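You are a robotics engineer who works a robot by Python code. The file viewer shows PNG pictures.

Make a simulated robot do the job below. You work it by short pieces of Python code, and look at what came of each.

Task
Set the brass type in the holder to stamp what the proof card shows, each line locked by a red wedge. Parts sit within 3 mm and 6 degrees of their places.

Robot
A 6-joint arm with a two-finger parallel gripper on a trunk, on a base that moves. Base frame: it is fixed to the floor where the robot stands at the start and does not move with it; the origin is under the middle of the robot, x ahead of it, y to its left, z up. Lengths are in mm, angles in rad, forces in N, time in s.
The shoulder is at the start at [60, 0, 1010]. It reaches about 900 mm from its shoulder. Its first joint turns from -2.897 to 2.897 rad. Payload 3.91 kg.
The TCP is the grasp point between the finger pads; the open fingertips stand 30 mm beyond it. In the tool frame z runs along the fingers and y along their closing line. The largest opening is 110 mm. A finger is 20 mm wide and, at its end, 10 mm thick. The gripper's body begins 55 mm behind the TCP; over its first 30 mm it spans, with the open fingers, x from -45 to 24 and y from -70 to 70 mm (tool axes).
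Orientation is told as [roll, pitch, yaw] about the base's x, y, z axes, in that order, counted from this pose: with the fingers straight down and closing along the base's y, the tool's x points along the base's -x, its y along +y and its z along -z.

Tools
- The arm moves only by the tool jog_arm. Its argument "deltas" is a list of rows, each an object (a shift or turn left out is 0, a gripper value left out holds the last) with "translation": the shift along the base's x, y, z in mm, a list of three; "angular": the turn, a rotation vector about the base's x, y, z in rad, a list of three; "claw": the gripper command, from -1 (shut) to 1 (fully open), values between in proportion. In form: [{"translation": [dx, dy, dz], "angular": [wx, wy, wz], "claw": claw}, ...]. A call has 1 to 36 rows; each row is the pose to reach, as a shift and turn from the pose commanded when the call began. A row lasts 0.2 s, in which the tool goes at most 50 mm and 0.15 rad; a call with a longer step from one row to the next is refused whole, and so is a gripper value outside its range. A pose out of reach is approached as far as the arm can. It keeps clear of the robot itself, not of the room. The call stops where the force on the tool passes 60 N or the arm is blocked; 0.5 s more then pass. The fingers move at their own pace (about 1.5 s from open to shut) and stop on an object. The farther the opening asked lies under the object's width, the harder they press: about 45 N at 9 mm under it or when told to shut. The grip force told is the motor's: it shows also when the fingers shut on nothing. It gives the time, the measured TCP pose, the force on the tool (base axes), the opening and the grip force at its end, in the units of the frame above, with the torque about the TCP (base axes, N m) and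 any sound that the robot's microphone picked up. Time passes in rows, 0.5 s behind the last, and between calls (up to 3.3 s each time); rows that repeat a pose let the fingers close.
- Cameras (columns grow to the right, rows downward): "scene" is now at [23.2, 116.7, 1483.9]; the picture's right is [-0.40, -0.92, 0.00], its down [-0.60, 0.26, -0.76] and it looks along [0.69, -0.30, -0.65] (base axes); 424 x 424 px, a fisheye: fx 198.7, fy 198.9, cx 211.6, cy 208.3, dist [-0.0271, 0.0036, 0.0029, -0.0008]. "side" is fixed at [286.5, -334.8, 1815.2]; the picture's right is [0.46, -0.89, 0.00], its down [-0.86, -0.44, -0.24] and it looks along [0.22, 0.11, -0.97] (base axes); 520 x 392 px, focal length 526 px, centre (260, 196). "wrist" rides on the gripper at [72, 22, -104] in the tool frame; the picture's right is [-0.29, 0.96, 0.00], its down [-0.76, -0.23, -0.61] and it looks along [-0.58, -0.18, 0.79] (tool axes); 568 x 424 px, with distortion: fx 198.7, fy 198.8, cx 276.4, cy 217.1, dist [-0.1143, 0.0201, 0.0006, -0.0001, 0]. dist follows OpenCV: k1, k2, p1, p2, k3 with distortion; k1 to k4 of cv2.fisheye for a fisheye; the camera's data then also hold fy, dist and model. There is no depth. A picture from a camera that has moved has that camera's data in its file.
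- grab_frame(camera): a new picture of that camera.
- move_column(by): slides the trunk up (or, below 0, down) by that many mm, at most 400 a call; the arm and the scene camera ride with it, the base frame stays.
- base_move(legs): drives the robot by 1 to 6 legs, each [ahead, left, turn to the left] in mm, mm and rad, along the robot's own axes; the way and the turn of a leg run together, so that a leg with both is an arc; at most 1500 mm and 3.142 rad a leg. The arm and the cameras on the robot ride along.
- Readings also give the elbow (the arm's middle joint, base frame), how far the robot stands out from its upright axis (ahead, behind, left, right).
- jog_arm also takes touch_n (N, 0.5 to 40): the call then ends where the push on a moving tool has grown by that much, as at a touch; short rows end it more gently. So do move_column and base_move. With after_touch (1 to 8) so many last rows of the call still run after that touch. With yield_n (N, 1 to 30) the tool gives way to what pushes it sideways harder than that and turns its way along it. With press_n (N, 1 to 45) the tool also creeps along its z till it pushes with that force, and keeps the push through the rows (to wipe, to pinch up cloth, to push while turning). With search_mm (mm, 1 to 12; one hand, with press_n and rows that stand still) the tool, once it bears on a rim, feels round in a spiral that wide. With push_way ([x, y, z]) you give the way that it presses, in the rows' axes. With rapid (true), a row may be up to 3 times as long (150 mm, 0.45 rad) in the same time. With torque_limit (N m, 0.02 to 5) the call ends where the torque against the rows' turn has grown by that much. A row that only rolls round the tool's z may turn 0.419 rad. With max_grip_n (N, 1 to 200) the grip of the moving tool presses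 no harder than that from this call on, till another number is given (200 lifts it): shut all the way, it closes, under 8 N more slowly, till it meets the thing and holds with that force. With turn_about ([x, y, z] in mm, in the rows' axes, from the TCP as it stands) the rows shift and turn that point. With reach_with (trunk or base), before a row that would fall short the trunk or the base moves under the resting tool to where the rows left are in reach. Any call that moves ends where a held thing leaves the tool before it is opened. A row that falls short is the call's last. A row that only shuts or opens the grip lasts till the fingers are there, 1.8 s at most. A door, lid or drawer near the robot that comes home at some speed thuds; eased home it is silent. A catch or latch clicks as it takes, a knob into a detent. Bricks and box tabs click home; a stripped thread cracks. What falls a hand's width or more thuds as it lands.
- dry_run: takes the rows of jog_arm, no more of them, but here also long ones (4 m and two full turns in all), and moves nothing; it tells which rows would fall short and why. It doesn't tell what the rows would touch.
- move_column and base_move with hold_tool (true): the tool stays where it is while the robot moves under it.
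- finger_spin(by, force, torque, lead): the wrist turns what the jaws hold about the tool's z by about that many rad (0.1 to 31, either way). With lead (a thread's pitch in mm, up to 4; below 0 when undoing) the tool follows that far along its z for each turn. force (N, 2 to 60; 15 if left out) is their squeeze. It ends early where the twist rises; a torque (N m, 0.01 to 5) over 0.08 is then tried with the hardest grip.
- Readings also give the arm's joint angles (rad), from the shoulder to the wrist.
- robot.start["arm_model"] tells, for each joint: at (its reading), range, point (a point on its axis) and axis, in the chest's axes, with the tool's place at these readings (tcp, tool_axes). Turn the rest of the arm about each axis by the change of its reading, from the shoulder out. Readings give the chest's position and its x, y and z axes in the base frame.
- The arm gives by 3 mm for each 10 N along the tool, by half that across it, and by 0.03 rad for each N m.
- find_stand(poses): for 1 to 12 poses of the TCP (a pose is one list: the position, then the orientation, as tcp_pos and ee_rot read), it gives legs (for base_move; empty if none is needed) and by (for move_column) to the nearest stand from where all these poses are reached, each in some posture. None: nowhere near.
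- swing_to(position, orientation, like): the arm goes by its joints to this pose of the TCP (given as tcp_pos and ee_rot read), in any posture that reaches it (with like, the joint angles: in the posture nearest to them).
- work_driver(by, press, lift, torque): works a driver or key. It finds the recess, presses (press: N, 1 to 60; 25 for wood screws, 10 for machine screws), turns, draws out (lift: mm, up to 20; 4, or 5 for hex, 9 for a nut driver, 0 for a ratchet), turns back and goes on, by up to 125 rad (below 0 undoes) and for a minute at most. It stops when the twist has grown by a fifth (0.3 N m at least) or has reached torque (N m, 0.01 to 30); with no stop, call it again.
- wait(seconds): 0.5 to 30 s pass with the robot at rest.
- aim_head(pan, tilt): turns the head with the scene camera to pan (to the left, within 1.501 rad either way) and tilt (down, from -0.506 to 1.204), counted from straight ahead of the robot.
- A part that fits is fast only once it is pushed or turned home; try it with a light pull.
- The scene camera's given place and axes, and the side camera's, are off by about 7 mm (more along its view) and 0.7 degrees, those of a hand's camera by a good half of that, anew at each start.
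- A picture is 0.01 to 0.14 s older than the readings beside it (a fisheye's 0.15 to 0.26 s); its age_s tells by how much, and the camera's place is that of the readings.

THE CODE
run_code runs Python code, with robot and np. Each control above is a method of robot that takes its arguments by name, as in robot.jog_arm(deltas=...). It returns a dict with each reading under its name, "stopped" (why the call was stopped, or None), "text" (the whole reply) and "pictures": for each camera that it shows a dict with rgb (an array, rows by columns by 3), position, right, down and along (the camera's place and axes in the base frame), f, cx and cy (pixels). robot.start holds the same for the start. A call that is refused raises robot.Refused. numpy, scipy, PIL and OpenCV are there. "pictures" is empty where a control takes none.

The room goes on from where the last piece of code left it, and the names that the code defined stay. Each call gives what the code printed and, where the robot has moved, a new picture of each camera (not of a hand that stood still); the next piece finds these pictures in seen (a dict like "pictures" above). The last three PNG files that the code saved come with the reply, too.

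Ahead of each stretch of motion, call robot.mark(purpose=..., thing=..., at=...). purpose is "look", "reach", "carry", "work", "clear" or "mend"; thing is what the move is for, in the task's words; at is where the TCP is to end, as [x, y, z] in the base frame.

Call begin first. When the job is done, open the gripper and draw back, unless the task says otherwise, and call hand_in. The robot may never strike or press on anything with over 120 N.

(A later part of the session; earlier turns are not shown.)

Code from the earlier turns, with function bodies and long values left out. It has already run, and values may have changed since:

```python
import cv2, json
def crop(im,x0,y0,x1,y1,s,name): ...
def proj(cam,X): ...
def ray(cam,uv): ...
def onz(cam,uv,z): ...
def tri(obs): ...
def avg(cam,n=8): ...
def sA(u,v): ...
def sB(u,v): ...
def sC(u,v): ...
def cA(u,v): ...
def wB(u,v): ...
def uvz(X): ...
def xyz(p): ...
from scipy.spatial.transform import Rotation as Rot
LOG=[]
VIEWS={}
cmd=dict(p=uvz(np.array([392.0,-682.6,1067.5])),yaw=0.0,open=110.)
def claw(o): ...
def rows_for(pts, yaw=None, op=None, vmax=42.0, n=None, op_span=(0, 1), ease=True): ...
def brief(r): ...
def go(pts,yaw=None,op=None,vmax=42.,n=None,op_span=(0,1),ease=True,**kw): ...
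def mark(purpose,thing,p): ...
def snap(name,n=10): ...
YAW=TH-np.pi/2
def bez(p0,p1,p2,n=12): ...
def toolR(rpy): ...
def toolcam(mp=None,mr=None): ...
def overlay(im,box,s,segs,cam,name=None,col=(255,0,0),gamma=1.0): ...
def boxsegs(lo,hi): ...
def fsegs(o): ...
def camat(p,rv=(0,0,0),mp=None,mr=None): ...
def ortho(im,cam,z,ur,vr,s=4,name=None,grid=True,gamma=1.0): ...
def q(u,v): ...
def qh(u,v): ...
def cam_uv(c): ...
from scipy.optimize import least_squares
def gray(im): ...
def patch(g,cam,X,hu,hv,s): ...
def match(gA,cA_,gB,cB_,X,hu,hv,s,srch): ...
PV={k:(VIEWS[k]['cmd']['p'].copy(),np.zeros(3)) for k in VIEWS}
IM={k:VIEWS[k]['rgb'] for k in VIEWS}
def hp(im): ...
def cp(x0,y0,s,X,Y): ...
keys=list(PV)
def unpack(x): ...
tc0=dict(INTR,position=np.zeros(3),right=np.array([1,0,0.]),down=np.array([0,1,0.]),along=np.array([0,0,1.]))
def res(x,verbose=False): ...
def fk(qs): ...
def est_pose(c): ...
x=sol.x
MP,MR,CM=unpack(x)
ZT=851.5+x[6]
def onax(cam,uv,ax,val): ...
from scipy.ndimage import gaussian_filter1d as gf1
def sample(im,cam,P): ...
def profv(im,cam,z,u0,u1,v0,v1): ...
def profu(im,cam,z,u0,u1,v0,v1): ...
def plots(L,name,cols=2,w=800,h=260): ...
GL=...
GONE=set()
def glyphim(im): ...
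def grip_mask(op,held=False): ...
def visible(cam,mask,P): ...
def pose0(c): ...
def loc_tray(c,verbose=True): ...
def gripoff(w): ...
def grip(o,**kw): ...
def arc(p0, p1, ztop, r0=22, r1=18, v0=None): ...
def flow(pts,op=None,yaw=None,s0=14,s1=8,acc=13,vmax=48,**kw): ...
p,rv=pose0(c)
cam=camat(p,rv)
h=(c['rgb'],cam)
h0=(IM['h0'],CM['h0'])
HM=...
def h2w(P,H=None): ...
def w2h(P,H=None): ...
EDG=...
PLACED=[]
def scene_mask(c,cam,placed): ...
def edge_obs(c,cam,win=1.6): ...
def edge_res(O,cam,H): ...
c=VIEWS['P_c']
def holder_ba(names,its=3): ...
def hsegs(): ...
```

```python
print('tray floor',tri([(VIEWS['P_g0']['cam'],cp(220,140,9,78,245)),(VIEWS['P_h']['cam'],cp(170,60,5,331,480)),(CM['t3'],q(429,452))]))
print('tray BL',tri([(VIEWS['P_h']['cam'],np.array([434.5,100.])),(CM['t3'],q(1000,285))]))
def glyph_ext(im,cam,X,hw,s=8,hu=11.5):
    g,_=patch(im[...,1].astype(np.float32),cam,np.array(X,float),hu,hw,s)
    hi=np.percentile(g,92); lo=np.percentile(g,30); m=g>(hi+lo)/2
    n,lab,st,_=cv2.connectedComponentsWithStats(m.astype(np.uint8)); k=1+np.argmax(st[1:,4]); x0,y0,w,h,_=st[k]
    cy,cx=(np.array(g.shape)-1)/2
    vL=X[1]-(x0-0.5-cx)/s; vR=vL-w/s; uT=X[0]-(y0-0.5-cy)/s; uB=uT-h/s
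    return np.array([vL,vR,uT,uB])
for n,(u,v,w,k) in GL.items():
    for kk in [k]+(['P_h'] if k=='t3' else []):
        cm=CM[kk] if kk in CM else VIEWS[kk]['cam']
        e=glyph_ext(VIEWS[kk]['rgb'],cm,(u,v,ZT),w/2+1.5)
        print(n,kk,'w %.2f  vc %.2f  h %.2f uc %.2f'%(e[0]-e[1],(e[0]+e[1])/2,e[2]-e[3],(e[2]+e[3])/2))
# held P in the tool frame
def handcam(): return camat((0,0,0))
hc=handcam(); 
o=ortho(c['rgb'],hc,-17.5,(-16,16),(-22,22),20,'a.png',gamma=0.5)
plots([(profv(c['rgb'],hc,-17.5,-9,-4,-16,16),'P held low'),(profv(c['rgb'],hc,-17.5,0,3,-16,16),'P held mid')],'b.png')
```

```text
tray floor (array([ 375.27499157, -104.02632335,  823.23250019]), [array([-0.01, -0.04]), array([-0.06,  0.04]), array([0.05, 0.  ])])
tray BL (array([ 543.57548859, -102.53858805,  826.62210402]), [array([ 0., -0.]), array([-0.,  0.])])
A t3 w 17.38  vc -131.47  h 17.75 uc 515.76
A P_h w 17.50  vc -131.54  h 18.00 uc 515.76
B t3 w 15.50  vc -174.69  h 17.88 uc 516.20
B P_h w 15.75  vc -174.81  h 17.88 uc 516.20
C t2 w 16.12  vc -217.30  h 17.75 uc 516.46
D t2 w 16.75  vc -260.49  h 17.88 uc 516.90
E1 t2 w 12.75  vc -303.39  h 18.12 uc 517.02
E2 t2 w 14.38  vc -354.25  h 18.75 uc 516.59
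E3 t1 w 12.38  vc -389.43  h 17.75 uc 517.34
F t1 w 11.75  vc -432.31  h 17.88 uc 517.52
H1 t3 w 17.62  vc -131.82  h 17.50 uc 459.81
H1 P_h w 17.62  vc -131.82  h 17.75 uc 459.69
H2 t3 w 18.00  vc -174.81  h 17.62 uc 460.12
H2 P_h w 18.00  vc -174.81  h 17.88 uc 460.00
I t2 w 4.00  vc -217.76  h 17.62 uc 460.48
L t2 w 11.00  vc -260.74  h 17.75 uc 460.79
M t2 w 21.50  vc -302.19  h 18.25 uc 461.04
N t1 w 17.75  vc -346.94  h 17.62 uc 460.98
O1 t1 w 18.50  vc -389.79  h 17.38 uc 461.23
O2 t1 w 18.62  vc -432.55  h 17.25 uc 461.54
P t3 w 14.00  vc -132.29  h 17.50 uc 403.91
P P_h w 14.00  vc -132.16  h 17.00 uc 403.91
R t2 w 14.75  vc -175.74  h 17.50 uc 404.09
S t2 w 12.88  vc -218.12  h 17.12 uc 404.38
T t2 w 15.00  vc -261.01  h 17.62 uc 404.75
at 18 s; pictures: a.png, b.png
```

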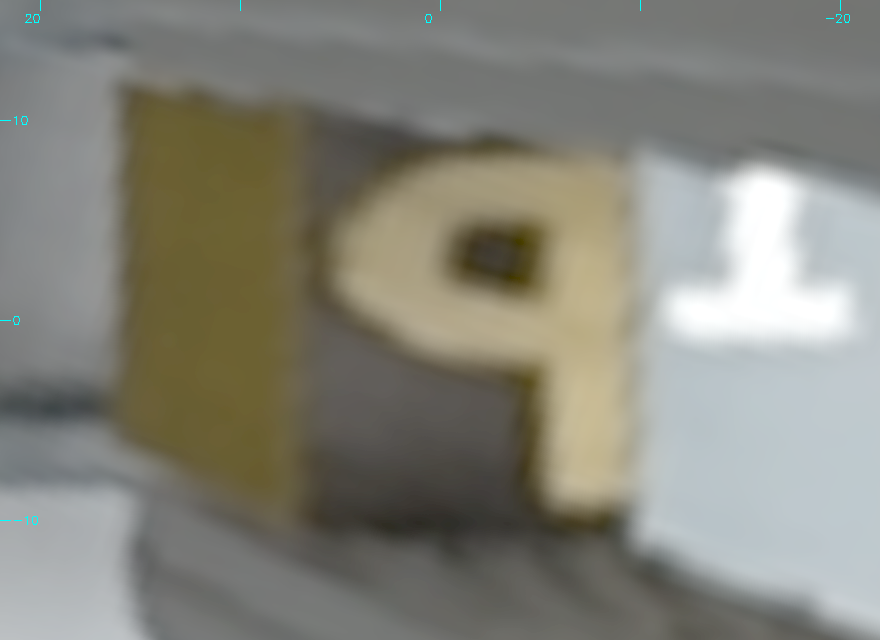

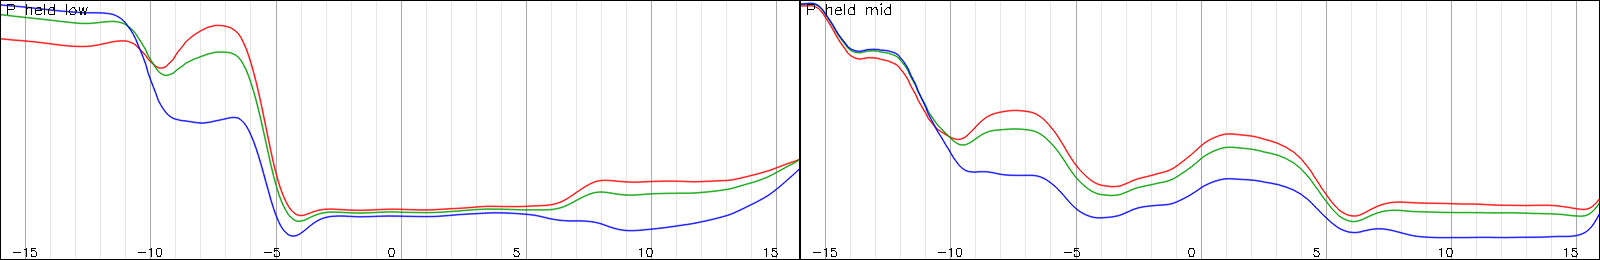

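```python
WID=dict(P=17.3,E=15.8,A=21.1,C=19.7,s=12,F=15.2,O=22,R=18.8,T=17.8,H=21.1,I=12,S=16.7,M=24.5,w=16)
LINES={'1':['P','E1','A','C','E2','s1','F','O1','R','w1'],'2':['T','H1','I','S','s2','H2','O2','M','E3','w2']}
HALF={'1':89.0,'2':91.0}; SLOT={}
for L,ns in LINES.items():
    tot=sum(WID[n[0]] for n in ns); g=(2*HALF[L]-tot)/11; b=-HALF[L]
    for n in ns:
        b+=g*0.85; SLOT[n]=(L,b+WID[n[0]]/2); b+=WID[n[0]]
    print(L,tot,g,{n:round(SLOT[n][1],1) for n in ns})
def loc_holder(c,verbose=True):
    c['placed']=list(PLACED); p0,rv0=pose0(c); p,rv=p0,rv0
    for win in(3.0,1.6,1.3):
        O=edge_obs(c,camat(p,rv),win)
        s=least_squares(lambda d:np.r_[edge_res(O,camat(p0+d[:3],rv0+d[3:]*1e-3),HM),d[:3]/1.0,d[3:]/1.5],np.zeros(6),loss='soft_l1')
        p=p0+s.x[:3]; rv=rv0+s.x[3:]*1e-3
    c['pose']=(p,rv); c['cam']=camat(p,rv); c['prior']=(p0,rv0); c['ps']=(1.0,1.5)
    sd=np.sqrt(np.diag(np.linalg.inv(s.jac.T@s.jac)))
    if verbose: print('holder',w2h(p).round(2),(rv*1e3).round(1),'err vs cmd',(p-c['cmd']['p']).round(2),'vs est',s.x[:3].round(2),'n',len(O),sum(o[0][0] for o in O),'rms',np.sqrt(np.mean(s.fun**2)).round(2),'sd',sd[:3].round(2))
    return p,rv
def rows_abs(pts,yaw=None,**kw):
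    dy=0 if yaw is None else yaw-cmd['yaw']
    rows=[{'translation':[float(a) for a in xyz(np.array(p)-cmd['p'])],'angular':[0,0,float(dy)]} for p in pts]
    r=robot.jog_arm(deltas=rows,**kw); cmd['p']=np.array(pts[-1],float)
    if yaw is not None: cmd['yaw']=yaw
    LOG.append((dict(cmd),{k:v for k,v in r.items() if k!='pictures'})); brief(r); return r
HELD=dict(n='P',x=-1.55,zf=866.27-823.3)   # centre along tool x, foot below the TCP
def foot(c):
    p,rv=c['pose']; return w2h(p+Rot.from_rotvec(rv).apply([0,HELD['x'],-HELD['zf']]))
def insert(c,db=0.,yaw=None,touch=12):
    L,b=SLOT[HELD['n']]; b+=db; f=foot(c); a=HM['c'+L]; zp=HM['zp']; print('foot',f.round(2),'target',round(a,2),round(b,2))
    W=[(a,b+3.2,zp+12.5),(a,b+3.0,zp+7),(a,b+2.2,zp+2.2),(a,b+0.6,zp+0.5),(a,b,zp-0.4)]
    if f[2]<zp+14.5: W=W[1:]
    pts=[cmd['p']+h2w(w)-h2w(f) for w in W]
    return rows_abs(pts,yaw=yaw,touch_n=touch)
loc_holder(c)
YAW1=YAW+0.008
r=insert(c,yaw=YAW1)
c=snap('P_i'); loc_holder(c); print('foot',foot(c).round(2))
overlay(c['rgb'],(170,100,350,260),7,hsegs(),c['cam'],'a.png',gamma=0.6)
```

```text
1 173.7 0.3909090909090919 {'P': -80.0, 'E1': -63.1, 'A': -44.4, 'C': -23.6, 'E2': -5.5, 's1': 8.7, 'F': 22.6, 'O1': 41.6, 'R': 62.3, 'w1': 80.0}
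2 179.0 0.2727272727272727 {'T': -81.9, 'H1': -62.2, 'I': -45.4, 'S': -30.8, 's2': -16.2, 'H2': 0.5, 'O2': 22.3, 'M': 45.8, 'E3': 66.2, 'w2': 82.3}
holder [ 30.14 -72.74 892.26] [ 0.7 -3.5 -2.9] err vs cmd [ 0.01 -1.57  2.26] vs est [ 0.37  0.6  -0.31] n 61 3 rms 0.66 sd [0.1  0.26 0.18]
foot [ 30.28 -74.26 849.29] target 29.77 -80.02
t 19.6 tcp [ 473.1 -707.3  872.4] cmd [ 473.  -708.8  869.7] rot [0.003, 0.001, -1.237] F [1.8 3.7 5.8] M [ 0.03  0.01 -0.03] w 21.5 ff 31.0 stop None
    joints allow a turn about the tool's z of: [1.92, -3.84]
holder [ 29.74 -76.68 873.03] [ 2.7 -4.9  6.2] err vs cmd [0.1  0.24 3.37] vs est [0.9  0.11 0.1 ] n 58 4 rms 0.76 sd [0.08 0.23 0.15]
foot [ 29.95 -78.12 830.05]
at 20 s; pictures: scene, wrist, side, a.png
```

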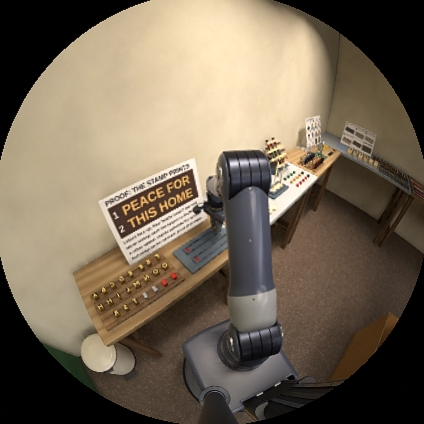

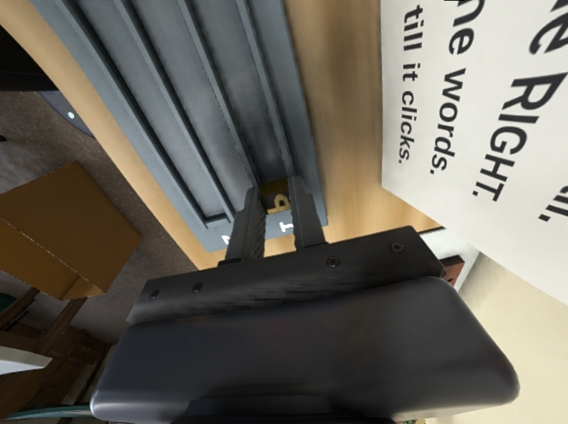

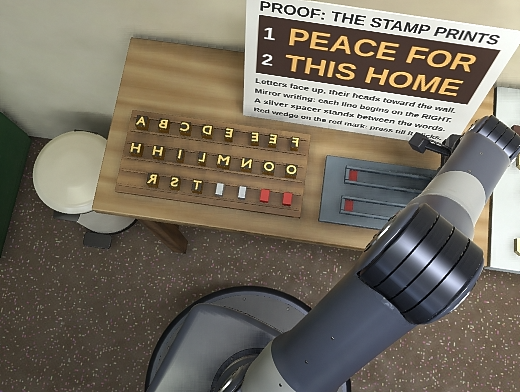

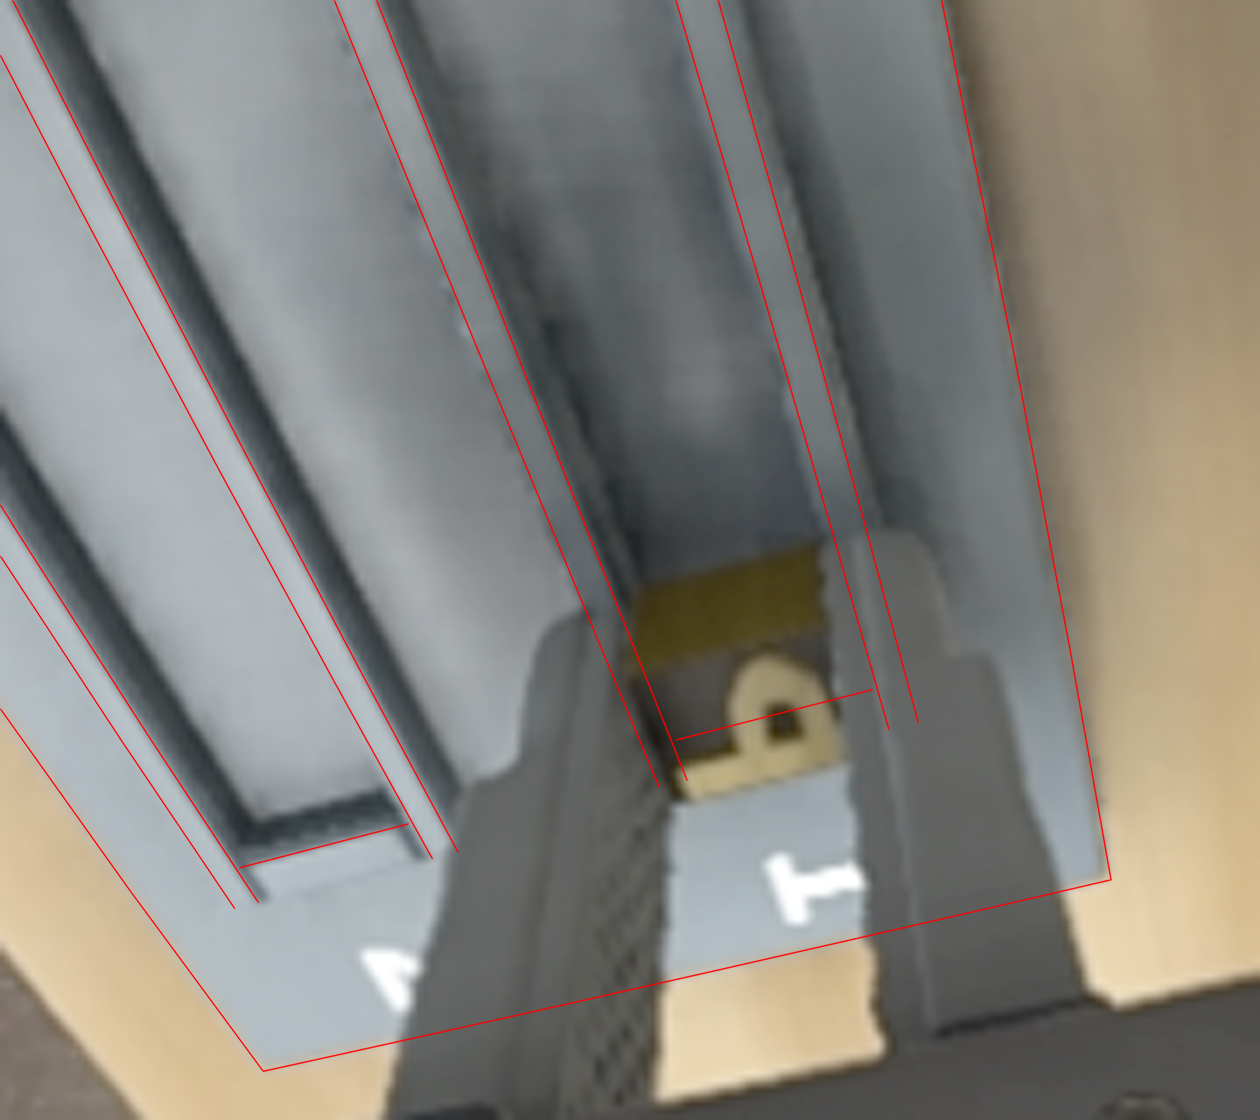

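```python
ZF=830.0
r=rows_abs([cmd['p']+[0,-0.6,1.6],cmd['p']+[0,-1.4,1.4]],touch_n=10)
mark('clear','brass type P',cmd['p'])
r=grip(33)
c=snap('P_r'); loc_holder(c)
def glyph_in(c,n,X0,zt,srch=4):
    # where the sort n stands (body centre) if its glyph lies at height zt
    u,v,w,k=GL[n]; Xr=np.array([u,v,ZT]); a,_=patch(gray(IM[k]),CM[k],Xr,10,w/2,5); b,_=patch(gray(c['rgb']),c['cam'],np.array([X0[0],X0[1],zt]),10+srch,w/2+srch,5)
    m=cv2.matchTemplate(b,a,cv2.TM_CCOEFF_NORMED); _,mx,_,(j,i)=cv2.minMaxLoc(m)
    return np.array([X0[0]-(i-(m.shape[0]-1)/2)/5,X0[1]-(j-(m.shape[1]-1)/2)/5,zt]),mx
# body centres = glyph centres along the row
for n,(u,v,w,k) in list(GL.items()):
    e=glyph_ext(IM[k],CM[k],(u,v,ZT),w/2+1.5); GL[n]=((e[2]+e[3])/2-0.25,(e[0]+e[1])/2,WID.get(n[0],w),k)
ZH=ZT+6.05
X,mx=glyph_in(c,'P',h2w([HM['c1'],-80,0]),ZH); print(w2h(X).round(2),mx)
ortho(c['rgb'],c['cam'],ZH,(440,505),(-750,-660),12,'a.png',gamma=0.6)
```

```text
t 20.2 tcp [ 473.2 -707.4  872.5] cmd [ 473.  -710.2  871.1] rot [0.002, 0.006, -1.235] F [1.1 4.1 2.4] M [ 0.11 -0.04  0.03] w 21.5 ff 30.9 stop None
    joints allow a turn about the tool's z of: [1.92, -3.84]
t 21.6 tcp [ 472.9 -707.1  872.9] cmd [ 473.  -710.2  871.1] rot [0.003, 0.007, -1.234] F [ 0.4 -1.1  1.2] M [ 0.03  0.01 -0.01] w 33.6 ff 0.1 stop None
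    mean force: [0.56, 0.15, -0.22]
    joints allow a turn about the tool's z of: [1.92, -3.84]
holder [ 29.56 -76.63 873.42] [ 7.6 -3.3  7.6] err vs cmd [-0.08  1.7   2.36] vs est [ 0.67 -0.09 -0.11] n 56 5 rms 0.89 sd [0.09 0.32 0.18]
[ 29.39 -77.8  855.4 ] 0.8754465579986572
at 22 s; pictures: scene, wrist, side, a.png
```

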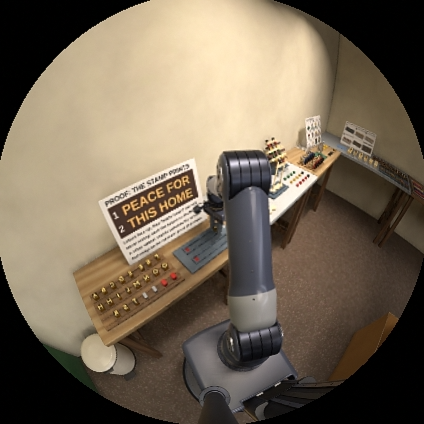

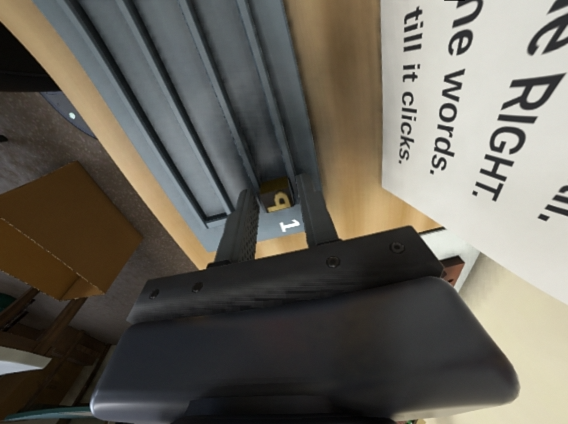

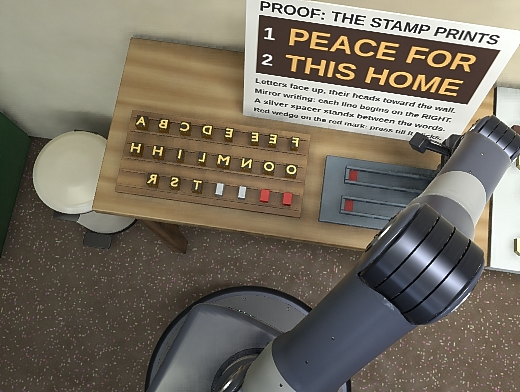

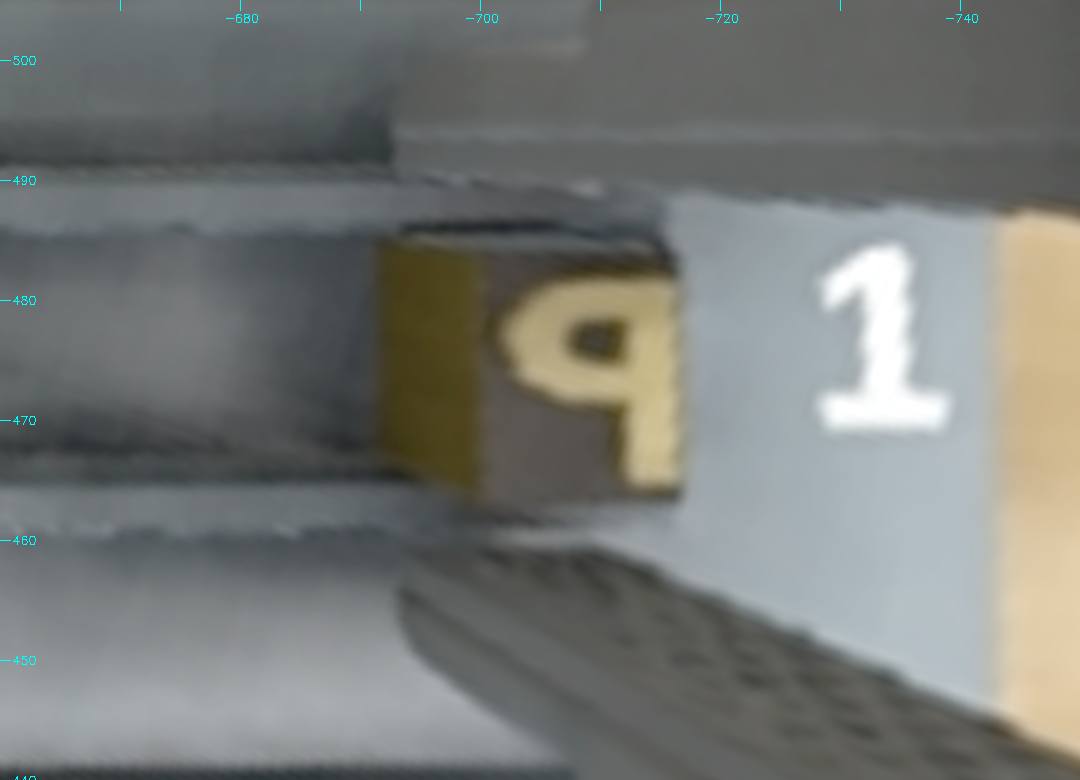

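```python
PLACED.append(('1',-77.8,17.3,855.4))
NAMES={'s':'silver spacer','w':'red wedge'}
def thing(n): return NAMES.get(n[0],'brass type '+n[0])
OTH={'s1':(405.0,-303.8),'s2':(405.2,-347.3),'w1':(405.3,-390.1),'w2':(405.6,-432.8)}
ZTRAY=823.3
def traypos(n):
    u,v=OTH[n] if n in OTH else GL[n][:2]
    return np.array([u,v+max(0,11.7-WID[n[0]]/2),ZTRAY+43.2])
def to_pick(n,yaw=None):
    t=traypos(n); mark('reach',thing(n),t)
    hov=t+[0,0,21]
    p0=cmd['p'].copy()
    r=flow(arc(p0,hov+[0.5,0,-0.5],900,r0=24,r1=12),op=33,yaw=yaw,s0=16,s1=10)
    c=snap(n+'_h'); loc_tray(c); print('target',t.round(1)); return c
def held_x(c,n,zt):
    hc=camat((0,0,0)); im=c['rgb']; w=WID[n[0]]; x0=-max(0,11.7-w/2)
    ref='E3' if n=='E2' else n
    u,v,_,k=GL[ref]; a,_=patch(gray(IM[k]),CM[k],np.array([u-2.5,v,ZT]),7.5,w/2-0.5,6); b,_=patch(gray(im),hc,np.array([-2.5,x0,zt]),7.5+1.5,w/2-0.5+4,6)
    m=cv2.matchTemplate(b,a,cv2.TM_CCOEFF_NORMED); _,mx,_,(j,i)=cv2.minMaxLoc(m)
    return x0-(j-(m.shape[1]-1)/2)/6,-(i-(m.shape[0]-1)/2)/6,mx
print('P check',held_x(VIEWS['P_c'],'P',ZT-866.27))
def pick(n,c,t=None,op=14.5):
    t=traypos(n) if t is None else t; p,rv=c['pose']; d=t-p
    rows=[{'translation':[float(a) for a in xyz(d*[k1,k1,k2])]} for k1,k2 in((0.7,0.4),(1,0.8),(1,1))]
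    rows.append(dict(rows[-1])); rows.append(dict(rows[-1],claw=claw(op)))
    rows=rows[:3]+rows[4:]
    r=robot.jog_arm(deltas=rows); cmd['p']=cmd['p']+d; cmd['open']=op
    LOG.append((dict(cmd),{k:v for k,v in r.items() if k!='pictures'})); brief(r)
    GONE.add(n); g=snap(n+'_g'); p,rv=loc_tray(g)
    HELD.update(n=n,zf=p[2]-ZTRAY)
    if n in GL:
        xx,yy,mx=held_x(g,n,ZT-p[2]); HELD['x']=xx; print('held x %.2f y %.2f ncc %.2f'%(xx,yy,mx),'expected',round(GL[n][1]-p[1],2),'tips over foot',round(HELD['zf']-30,1))
    else: HELD['x']=OTH[n][1]-p[1]; print('held (expected)',HELD)
    return g
c=to_pick('E1')
crop(c['rgb'],170,60,420,270,5,'a.png')
```

```text
P check (-1.8833333333333322, -0.5, 0.8629332184791565)
t 25.0 tcp [ 518.2 -302.6  885.8] cmd [ 517.3 -299.6  887. ] rot [0.0, 0.002, -1.234] F [ 0.2 -0.2  0.4] M [0. 0. 0.] w 33.6 ff 0.1 stop None
    joints allow a turn about the tool's z of: [1.047, -4.712]
loc [ 518.45 -302.8   886.55] [3.4 0.  8.5] err vs cmd [ 1.17 -3.21 -0.45] vs est [0.19 0.59 0.48] fk-cmd [ 0.95 -4.39 -0.37] ['C', 'D', 'E1', 'E2', 'I', 'L', 'S', 'T'] rms px 0.05
target [ 516.8 -299.6  866.5]
at 25 s; pictures: scene, wrist, side, a.png
```

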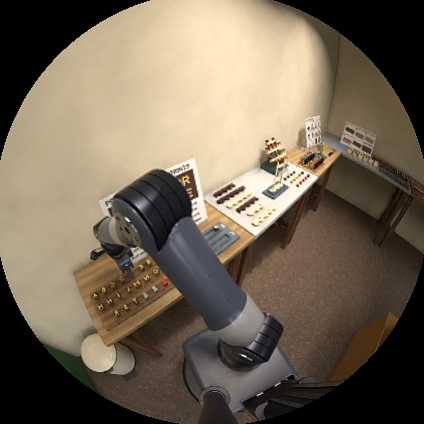

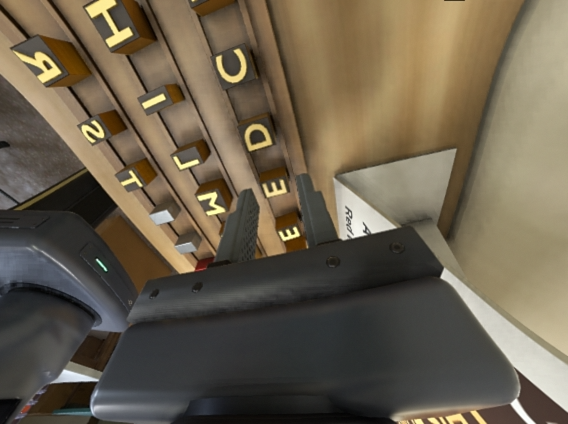

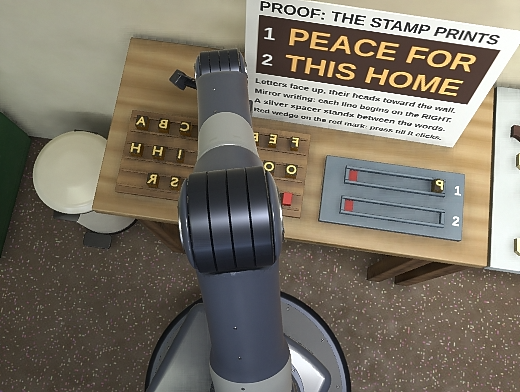

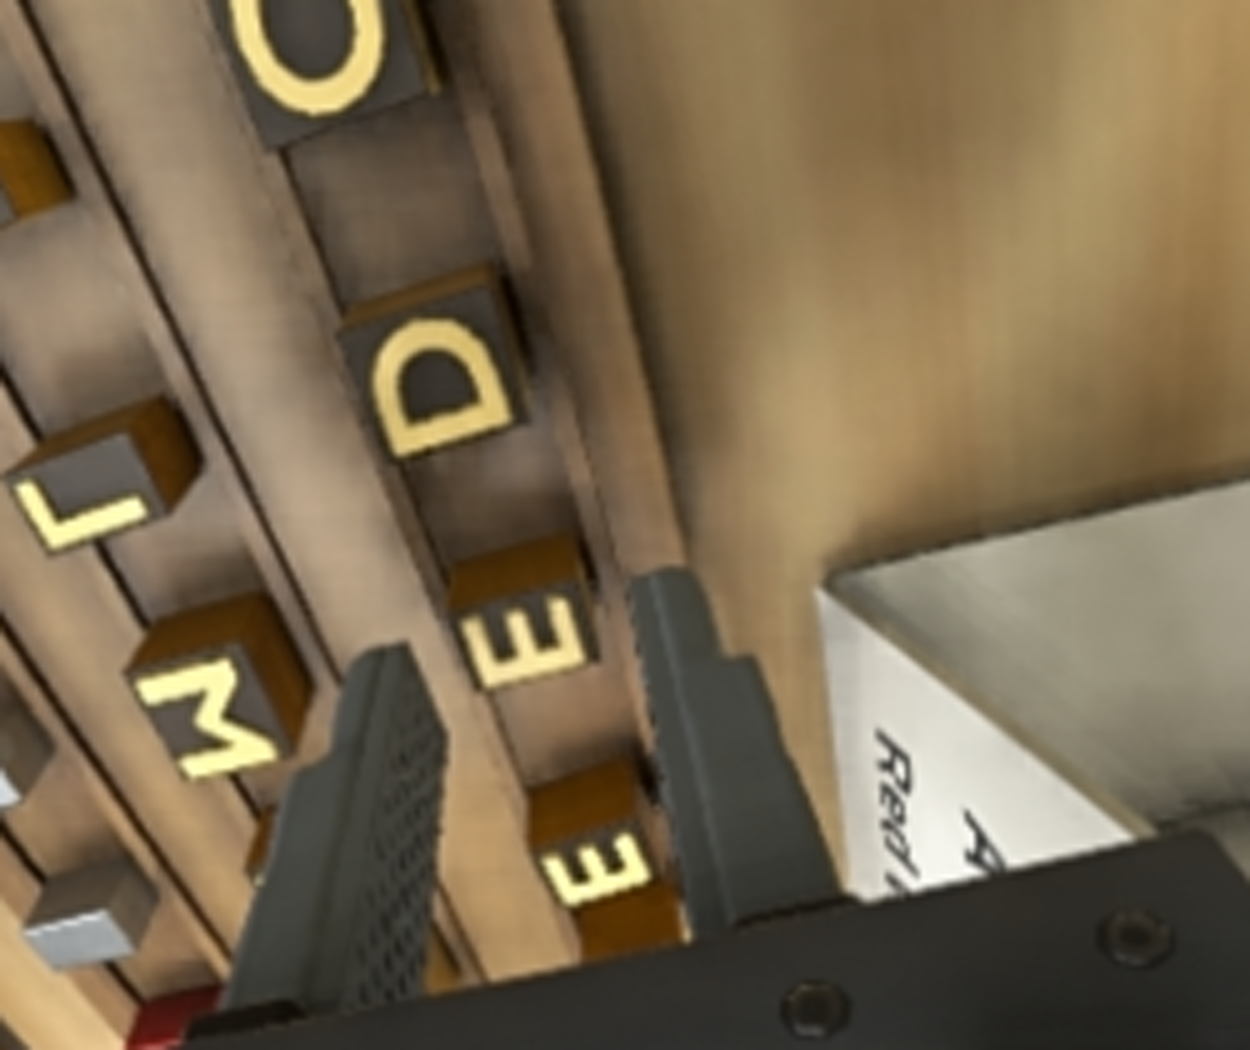

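```python
g=pick('E1',c)
crop(g['rgb'],220,140,360,260,7,'a.png',)
def carry(yaw=None,db=7.5,zh=16.5):
    n=HELD['n']; L,b=SLOT[n]; tc=b-HELD['x']; a=HM['c'+L]
    mark('carry',thing(n),h2w([a,tc,ZF+HELD['zf']]))
    zt=ZF+HELD['zf']
    end=h2w([a,tc+db,zt+zh-1.5]); top=911.
    k1=h2w([a,tc+db+24,top-3]); k0=h2w([a,tc+db+70,top])
    p0=cmd['p'].copy(); up=np.array([p0[0],p0[1],top]); d=k0-up; Ld=np.linalg.norm(d); d/=Ld
    l=min(55,Ld*0.6)
    P=[up-[0,0,20]]+bez(up-[0,0,20],up,up+d*l)+bez(up+d*max(l,Ld-40),k0,(k0+k1)/2)+bez((k0+k1)/2,k1,end)
    r=flow(P,yaw=yaw,s0=15,s1=7,acc=11)
    c=snap(n+'_c'); loc_holder(c); print('foot',foot(c).round(2),'slot',SLOT[n]); return c
if 20<g['read']['grip_width']<23:
    c=carry()
    overlay(c['rgb'],(170,100,350,260),7,hsegs(),c['cam'],'b.png',gamma=0.6)
```

```text
t 26.7 tcp [ 517.  -297.5  866.7] cmd [ 515.6 -296.4  866.9] rot [-0.002, 0.0, -1.234] F [ 0.1 -0.   1.1] M [-0.01 -0.03  0.  ] w 21.1 ff 31.2 stop None
    joints allow a turn about the tool's z of: [1.047, -4.712]
loc [ 515.82 -297.73  866.24] [ 2.7 -1.1  8.4] err vs cmd [ 0.22 -1.35 -0.71] vs est [-0.4   0.08 -0.15] fk-cmd [ 0.4  -1.87 -0.21] ['C', 'D', 'I', 'L', 'S', 'T'] rms px 0.08
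held x -5.97 y -0.50 ncc 0.89 expected -5.66 tips over foot 12.9
t 30.3 tcp [ 473.9 -681.6  888.4] cmd [ 473.  -681.5  887.9] rot [-0.002, 0.002, -1.234] F [-0.  -0.3 -0.3] M [-0.   -0.01 -0.01] w 21.0 ff 31.3 stop None
    joints allow a turn about the tool's z of: [1.92, -4.014]
holder [ 30.62 -49.88 888.42] [ 1.  -0.9  8.8] err vs cmd [ 0.85 -0.21  0.49] vs est [ 0.35 -0.1  -0.22] n 61 4 rms 0.35 sd [0.09 0.16 0.16]
foot [ 30.68 -55.81 845.48] slot ('1', -63.13545454545456)
at 30 s; pictures: scene, wrist, side, a.png, b.png
```

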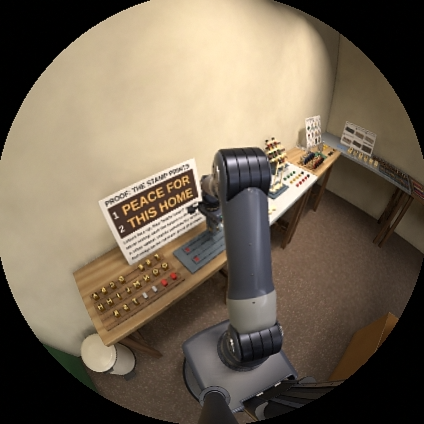

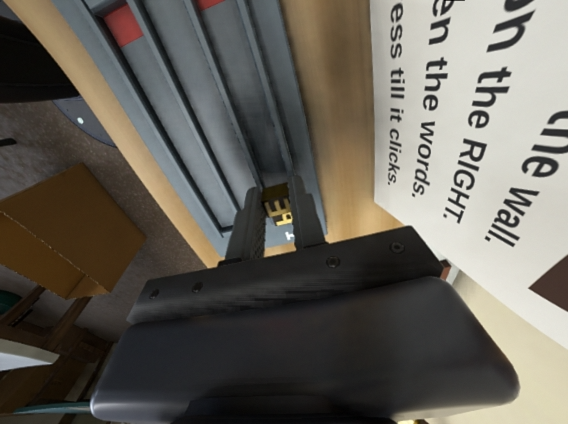

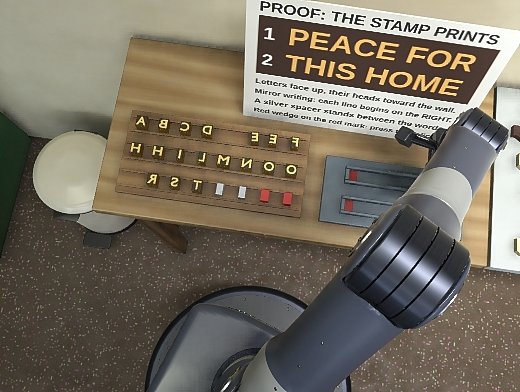

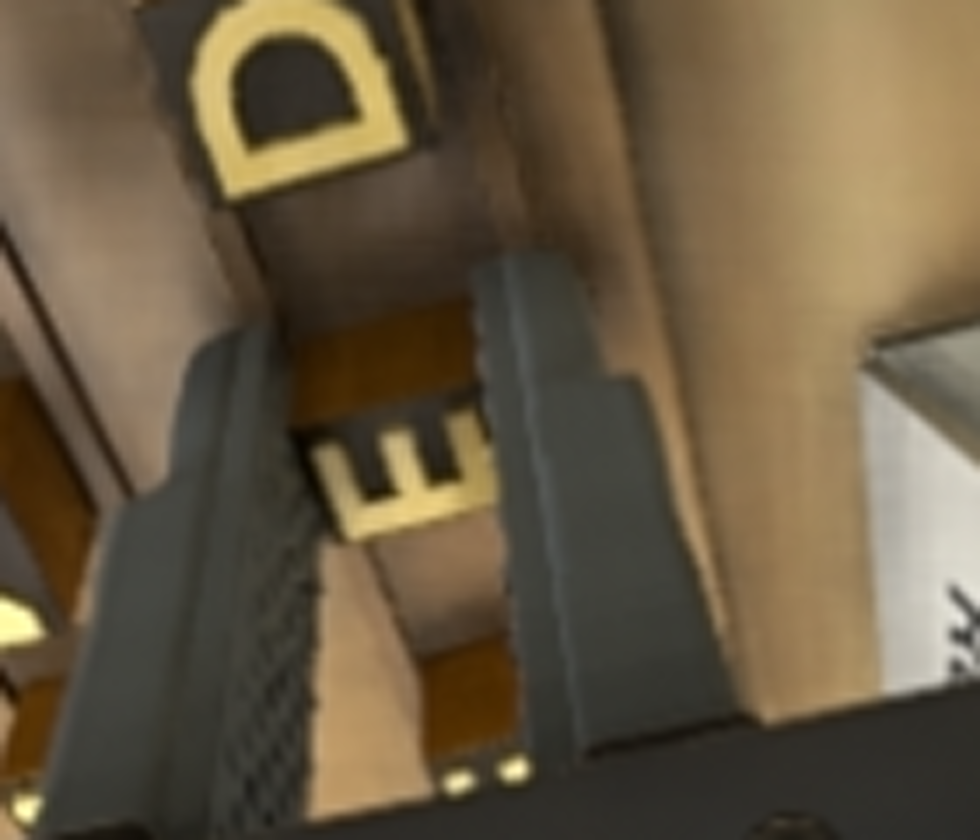

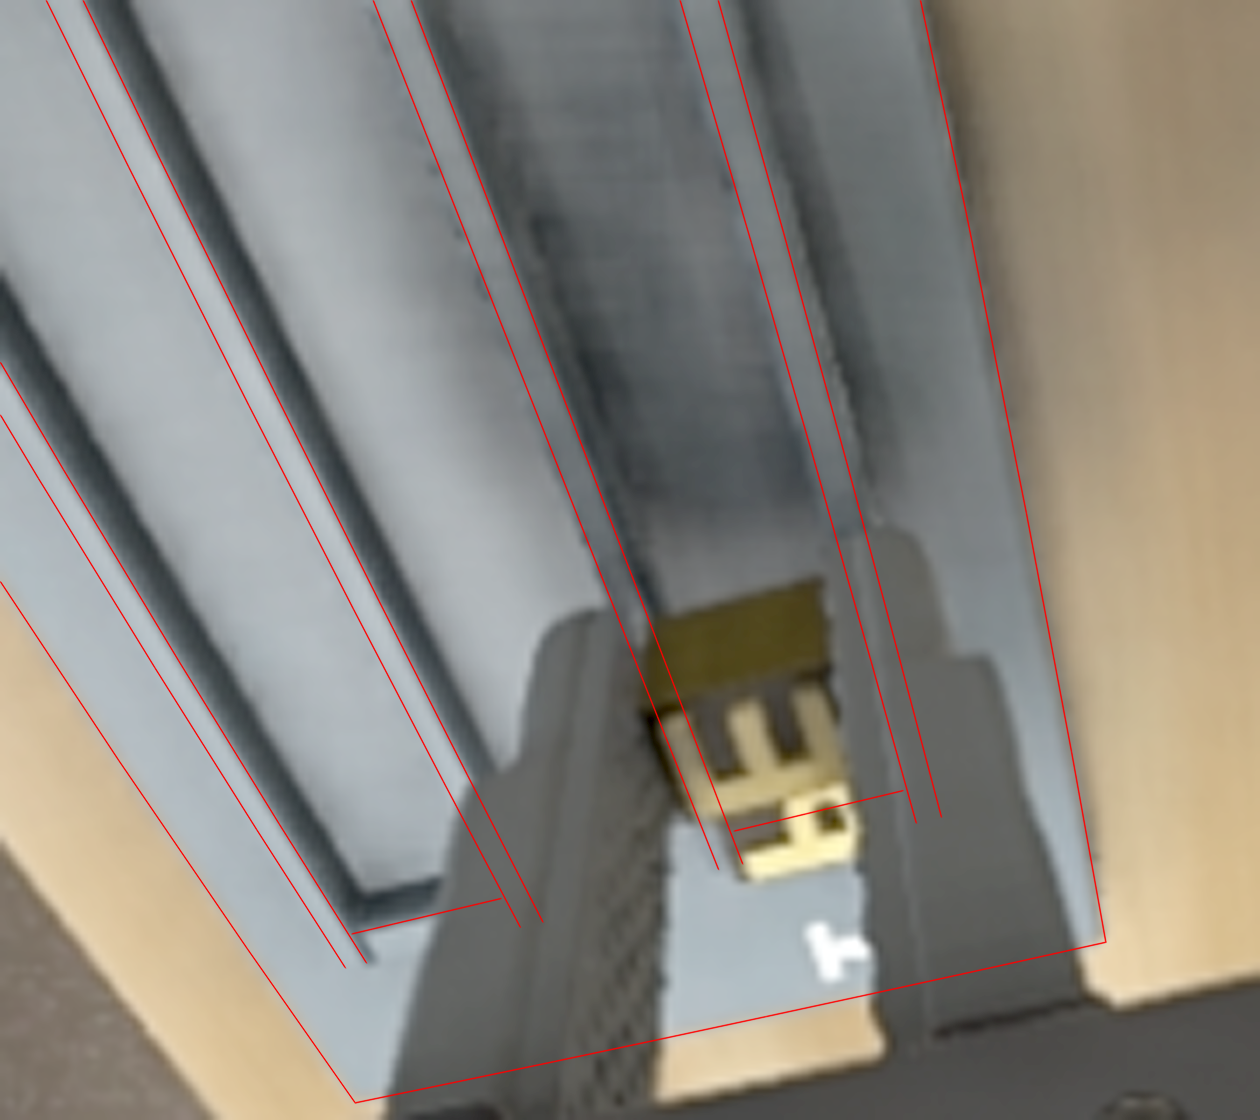

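```python
HELD['x']+=0.25
def insert(c,db=0.,da=0.,dz=0.,yaw=None,touch=12,lead=3.8):
    L,b=SLOT[HELD['n']]; b+=db; f=foot(c); a=HM['c'+L]+da; zp=ZF+dz; print('foot',f.round(2),'target',round(a,2),round(b,2))
    W=[(a,b+lead+1.2,zp+11),(a,b+lead,zp+6),(a,b+lead*0.4,zp+2.8),(a,b,zp+1.8),(a,b,zp)]
    pts=[cmd['p']+h2w(w)-h2w(f) for w in W]
    r=rows_abs(pts,yaw=yaw,touch_n=touch)
    c=snap(HELD['n']+'_i'); loc_holder(c); f=foot(c); print('foot',f.round(2),'off slot',round(f[1]-SLOT[HELD['n']][1],2)); return c
c=insert(c,db=-0.7,dz=-0.3)
ortho(c['rgb'],c['cam'],ZH,(440,505),(-750,-660),12,'a.png',gamma=0.6)
```

```text
foot [ 30.68 -55.56 845.48] target 29.77 -63.84
t 31.7 tcp [ 473.8 -689.6  873.6] cmd [ 472.2 -689.8  872.2] rot [0.0, 0.005, -1.234] F [1.4 3.7 0.5] M [ 0.1  -0.08 -0.02] w 21.0 ff 31.0 stop None
    joints allow a turn about the tool's z of: [1.92, -4.014]
holder [ 29.74 -57.73 873.27] [ 4.7 -2.   7.6] err vs cmd [0.87 0.22 1.11] vs est [ 0.02  0.02 -0.44] n 58 3 rms 0.99 sd [0.08 0.15 0.16]
foot [ 29.84 -63.24 830.3 ] off slot -0.11
at 32 s; pictures: scene, wrist, side, a.png
```

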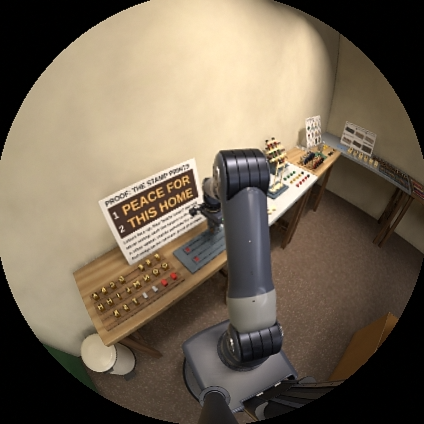

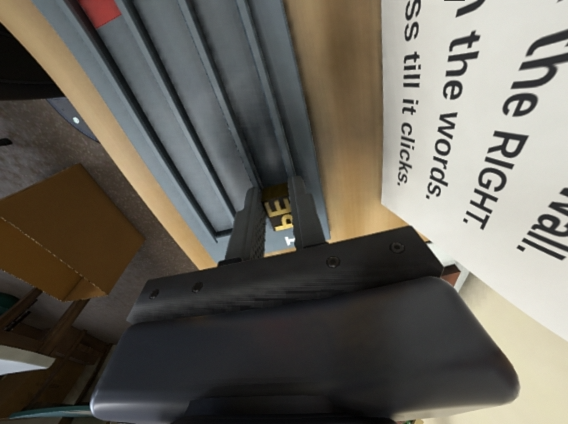

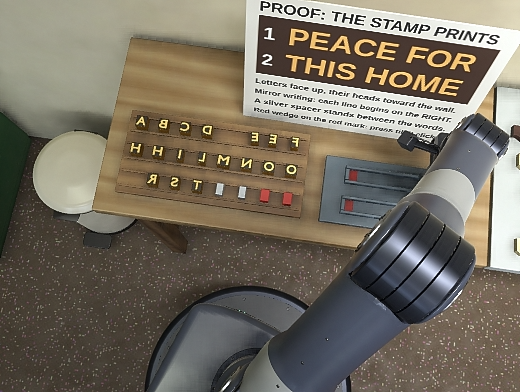

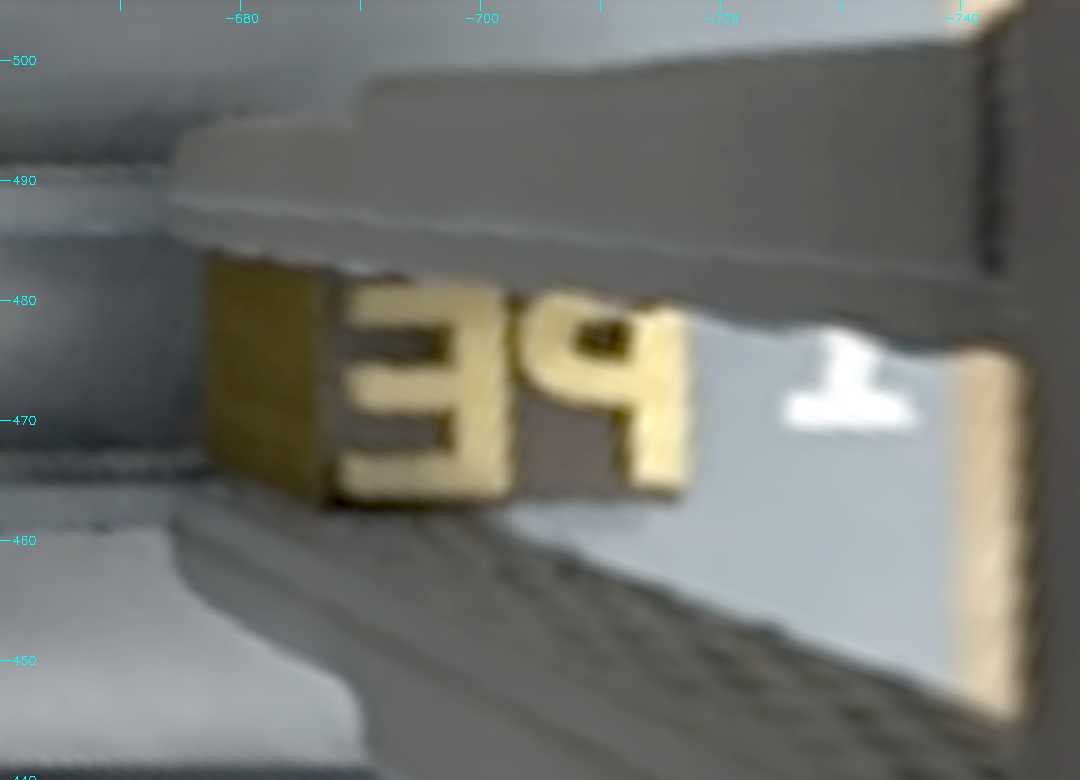

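```python
def release(op=33):
    n=HELD['n']; mark('clear',thing(n),cmd['p']); grip(op)
    c=snap(n+'_r'); L,b=SLOT[n]; PLACED.append((L,b,WID[n[0]],ZH)); loc_holder(c); return c
c=release()
for n in('P','E1'):
    X,mx=glyph_in(c,n,h2w([HM['c1'],SLOT[n][1],0]),ZH); print(n,w2h(X).round(2),mx)
ortho(c['rgb'],c['cam'],ZH-0.7,(450,495),(-735,-665),18,'a.png',gamma=0.6)
plots([(profv(c['rgb'],c['cam'],ZH-0.7,465,468,-725,-675),'low'),(profv(c['rgb'],c['cam'],ZH-0.7,475,478,-725,-675),'high')],'b.png',cols=1,w=1400)
```

```text
t 33.0 tcp [ 474.  -689.   873.2] cmd [ 472.2 -689.8  872.2] rot [-0.001, 0.007, -1.236] F [-0.1  0.   0.8] M [0.03 0.02 0.  ] w 33.1 ff 0.0 stop None
    mean force: [0.69, 0.67, -0.06]
    joints allow a turn about the tool's z of: [1.92, -4.014]
holder [ 28.82 -58.14 873.4 ] [ 7.7 -2.2  6.5] err vs cmd [-0.05 -0.2   1.24] vs est [-0.18 -0.35 -0.14] n 53 2 rms 0.96 sd [0.09 0.18 0.18]
P [ 29.38 -78.42 855.4 ] 0.8750728964805603
E1 [ 29.58 -61.73 855.4 ] 0.9018815159797668
at 33 s; pictures: scene, wrist, side, a.png, b.png
```

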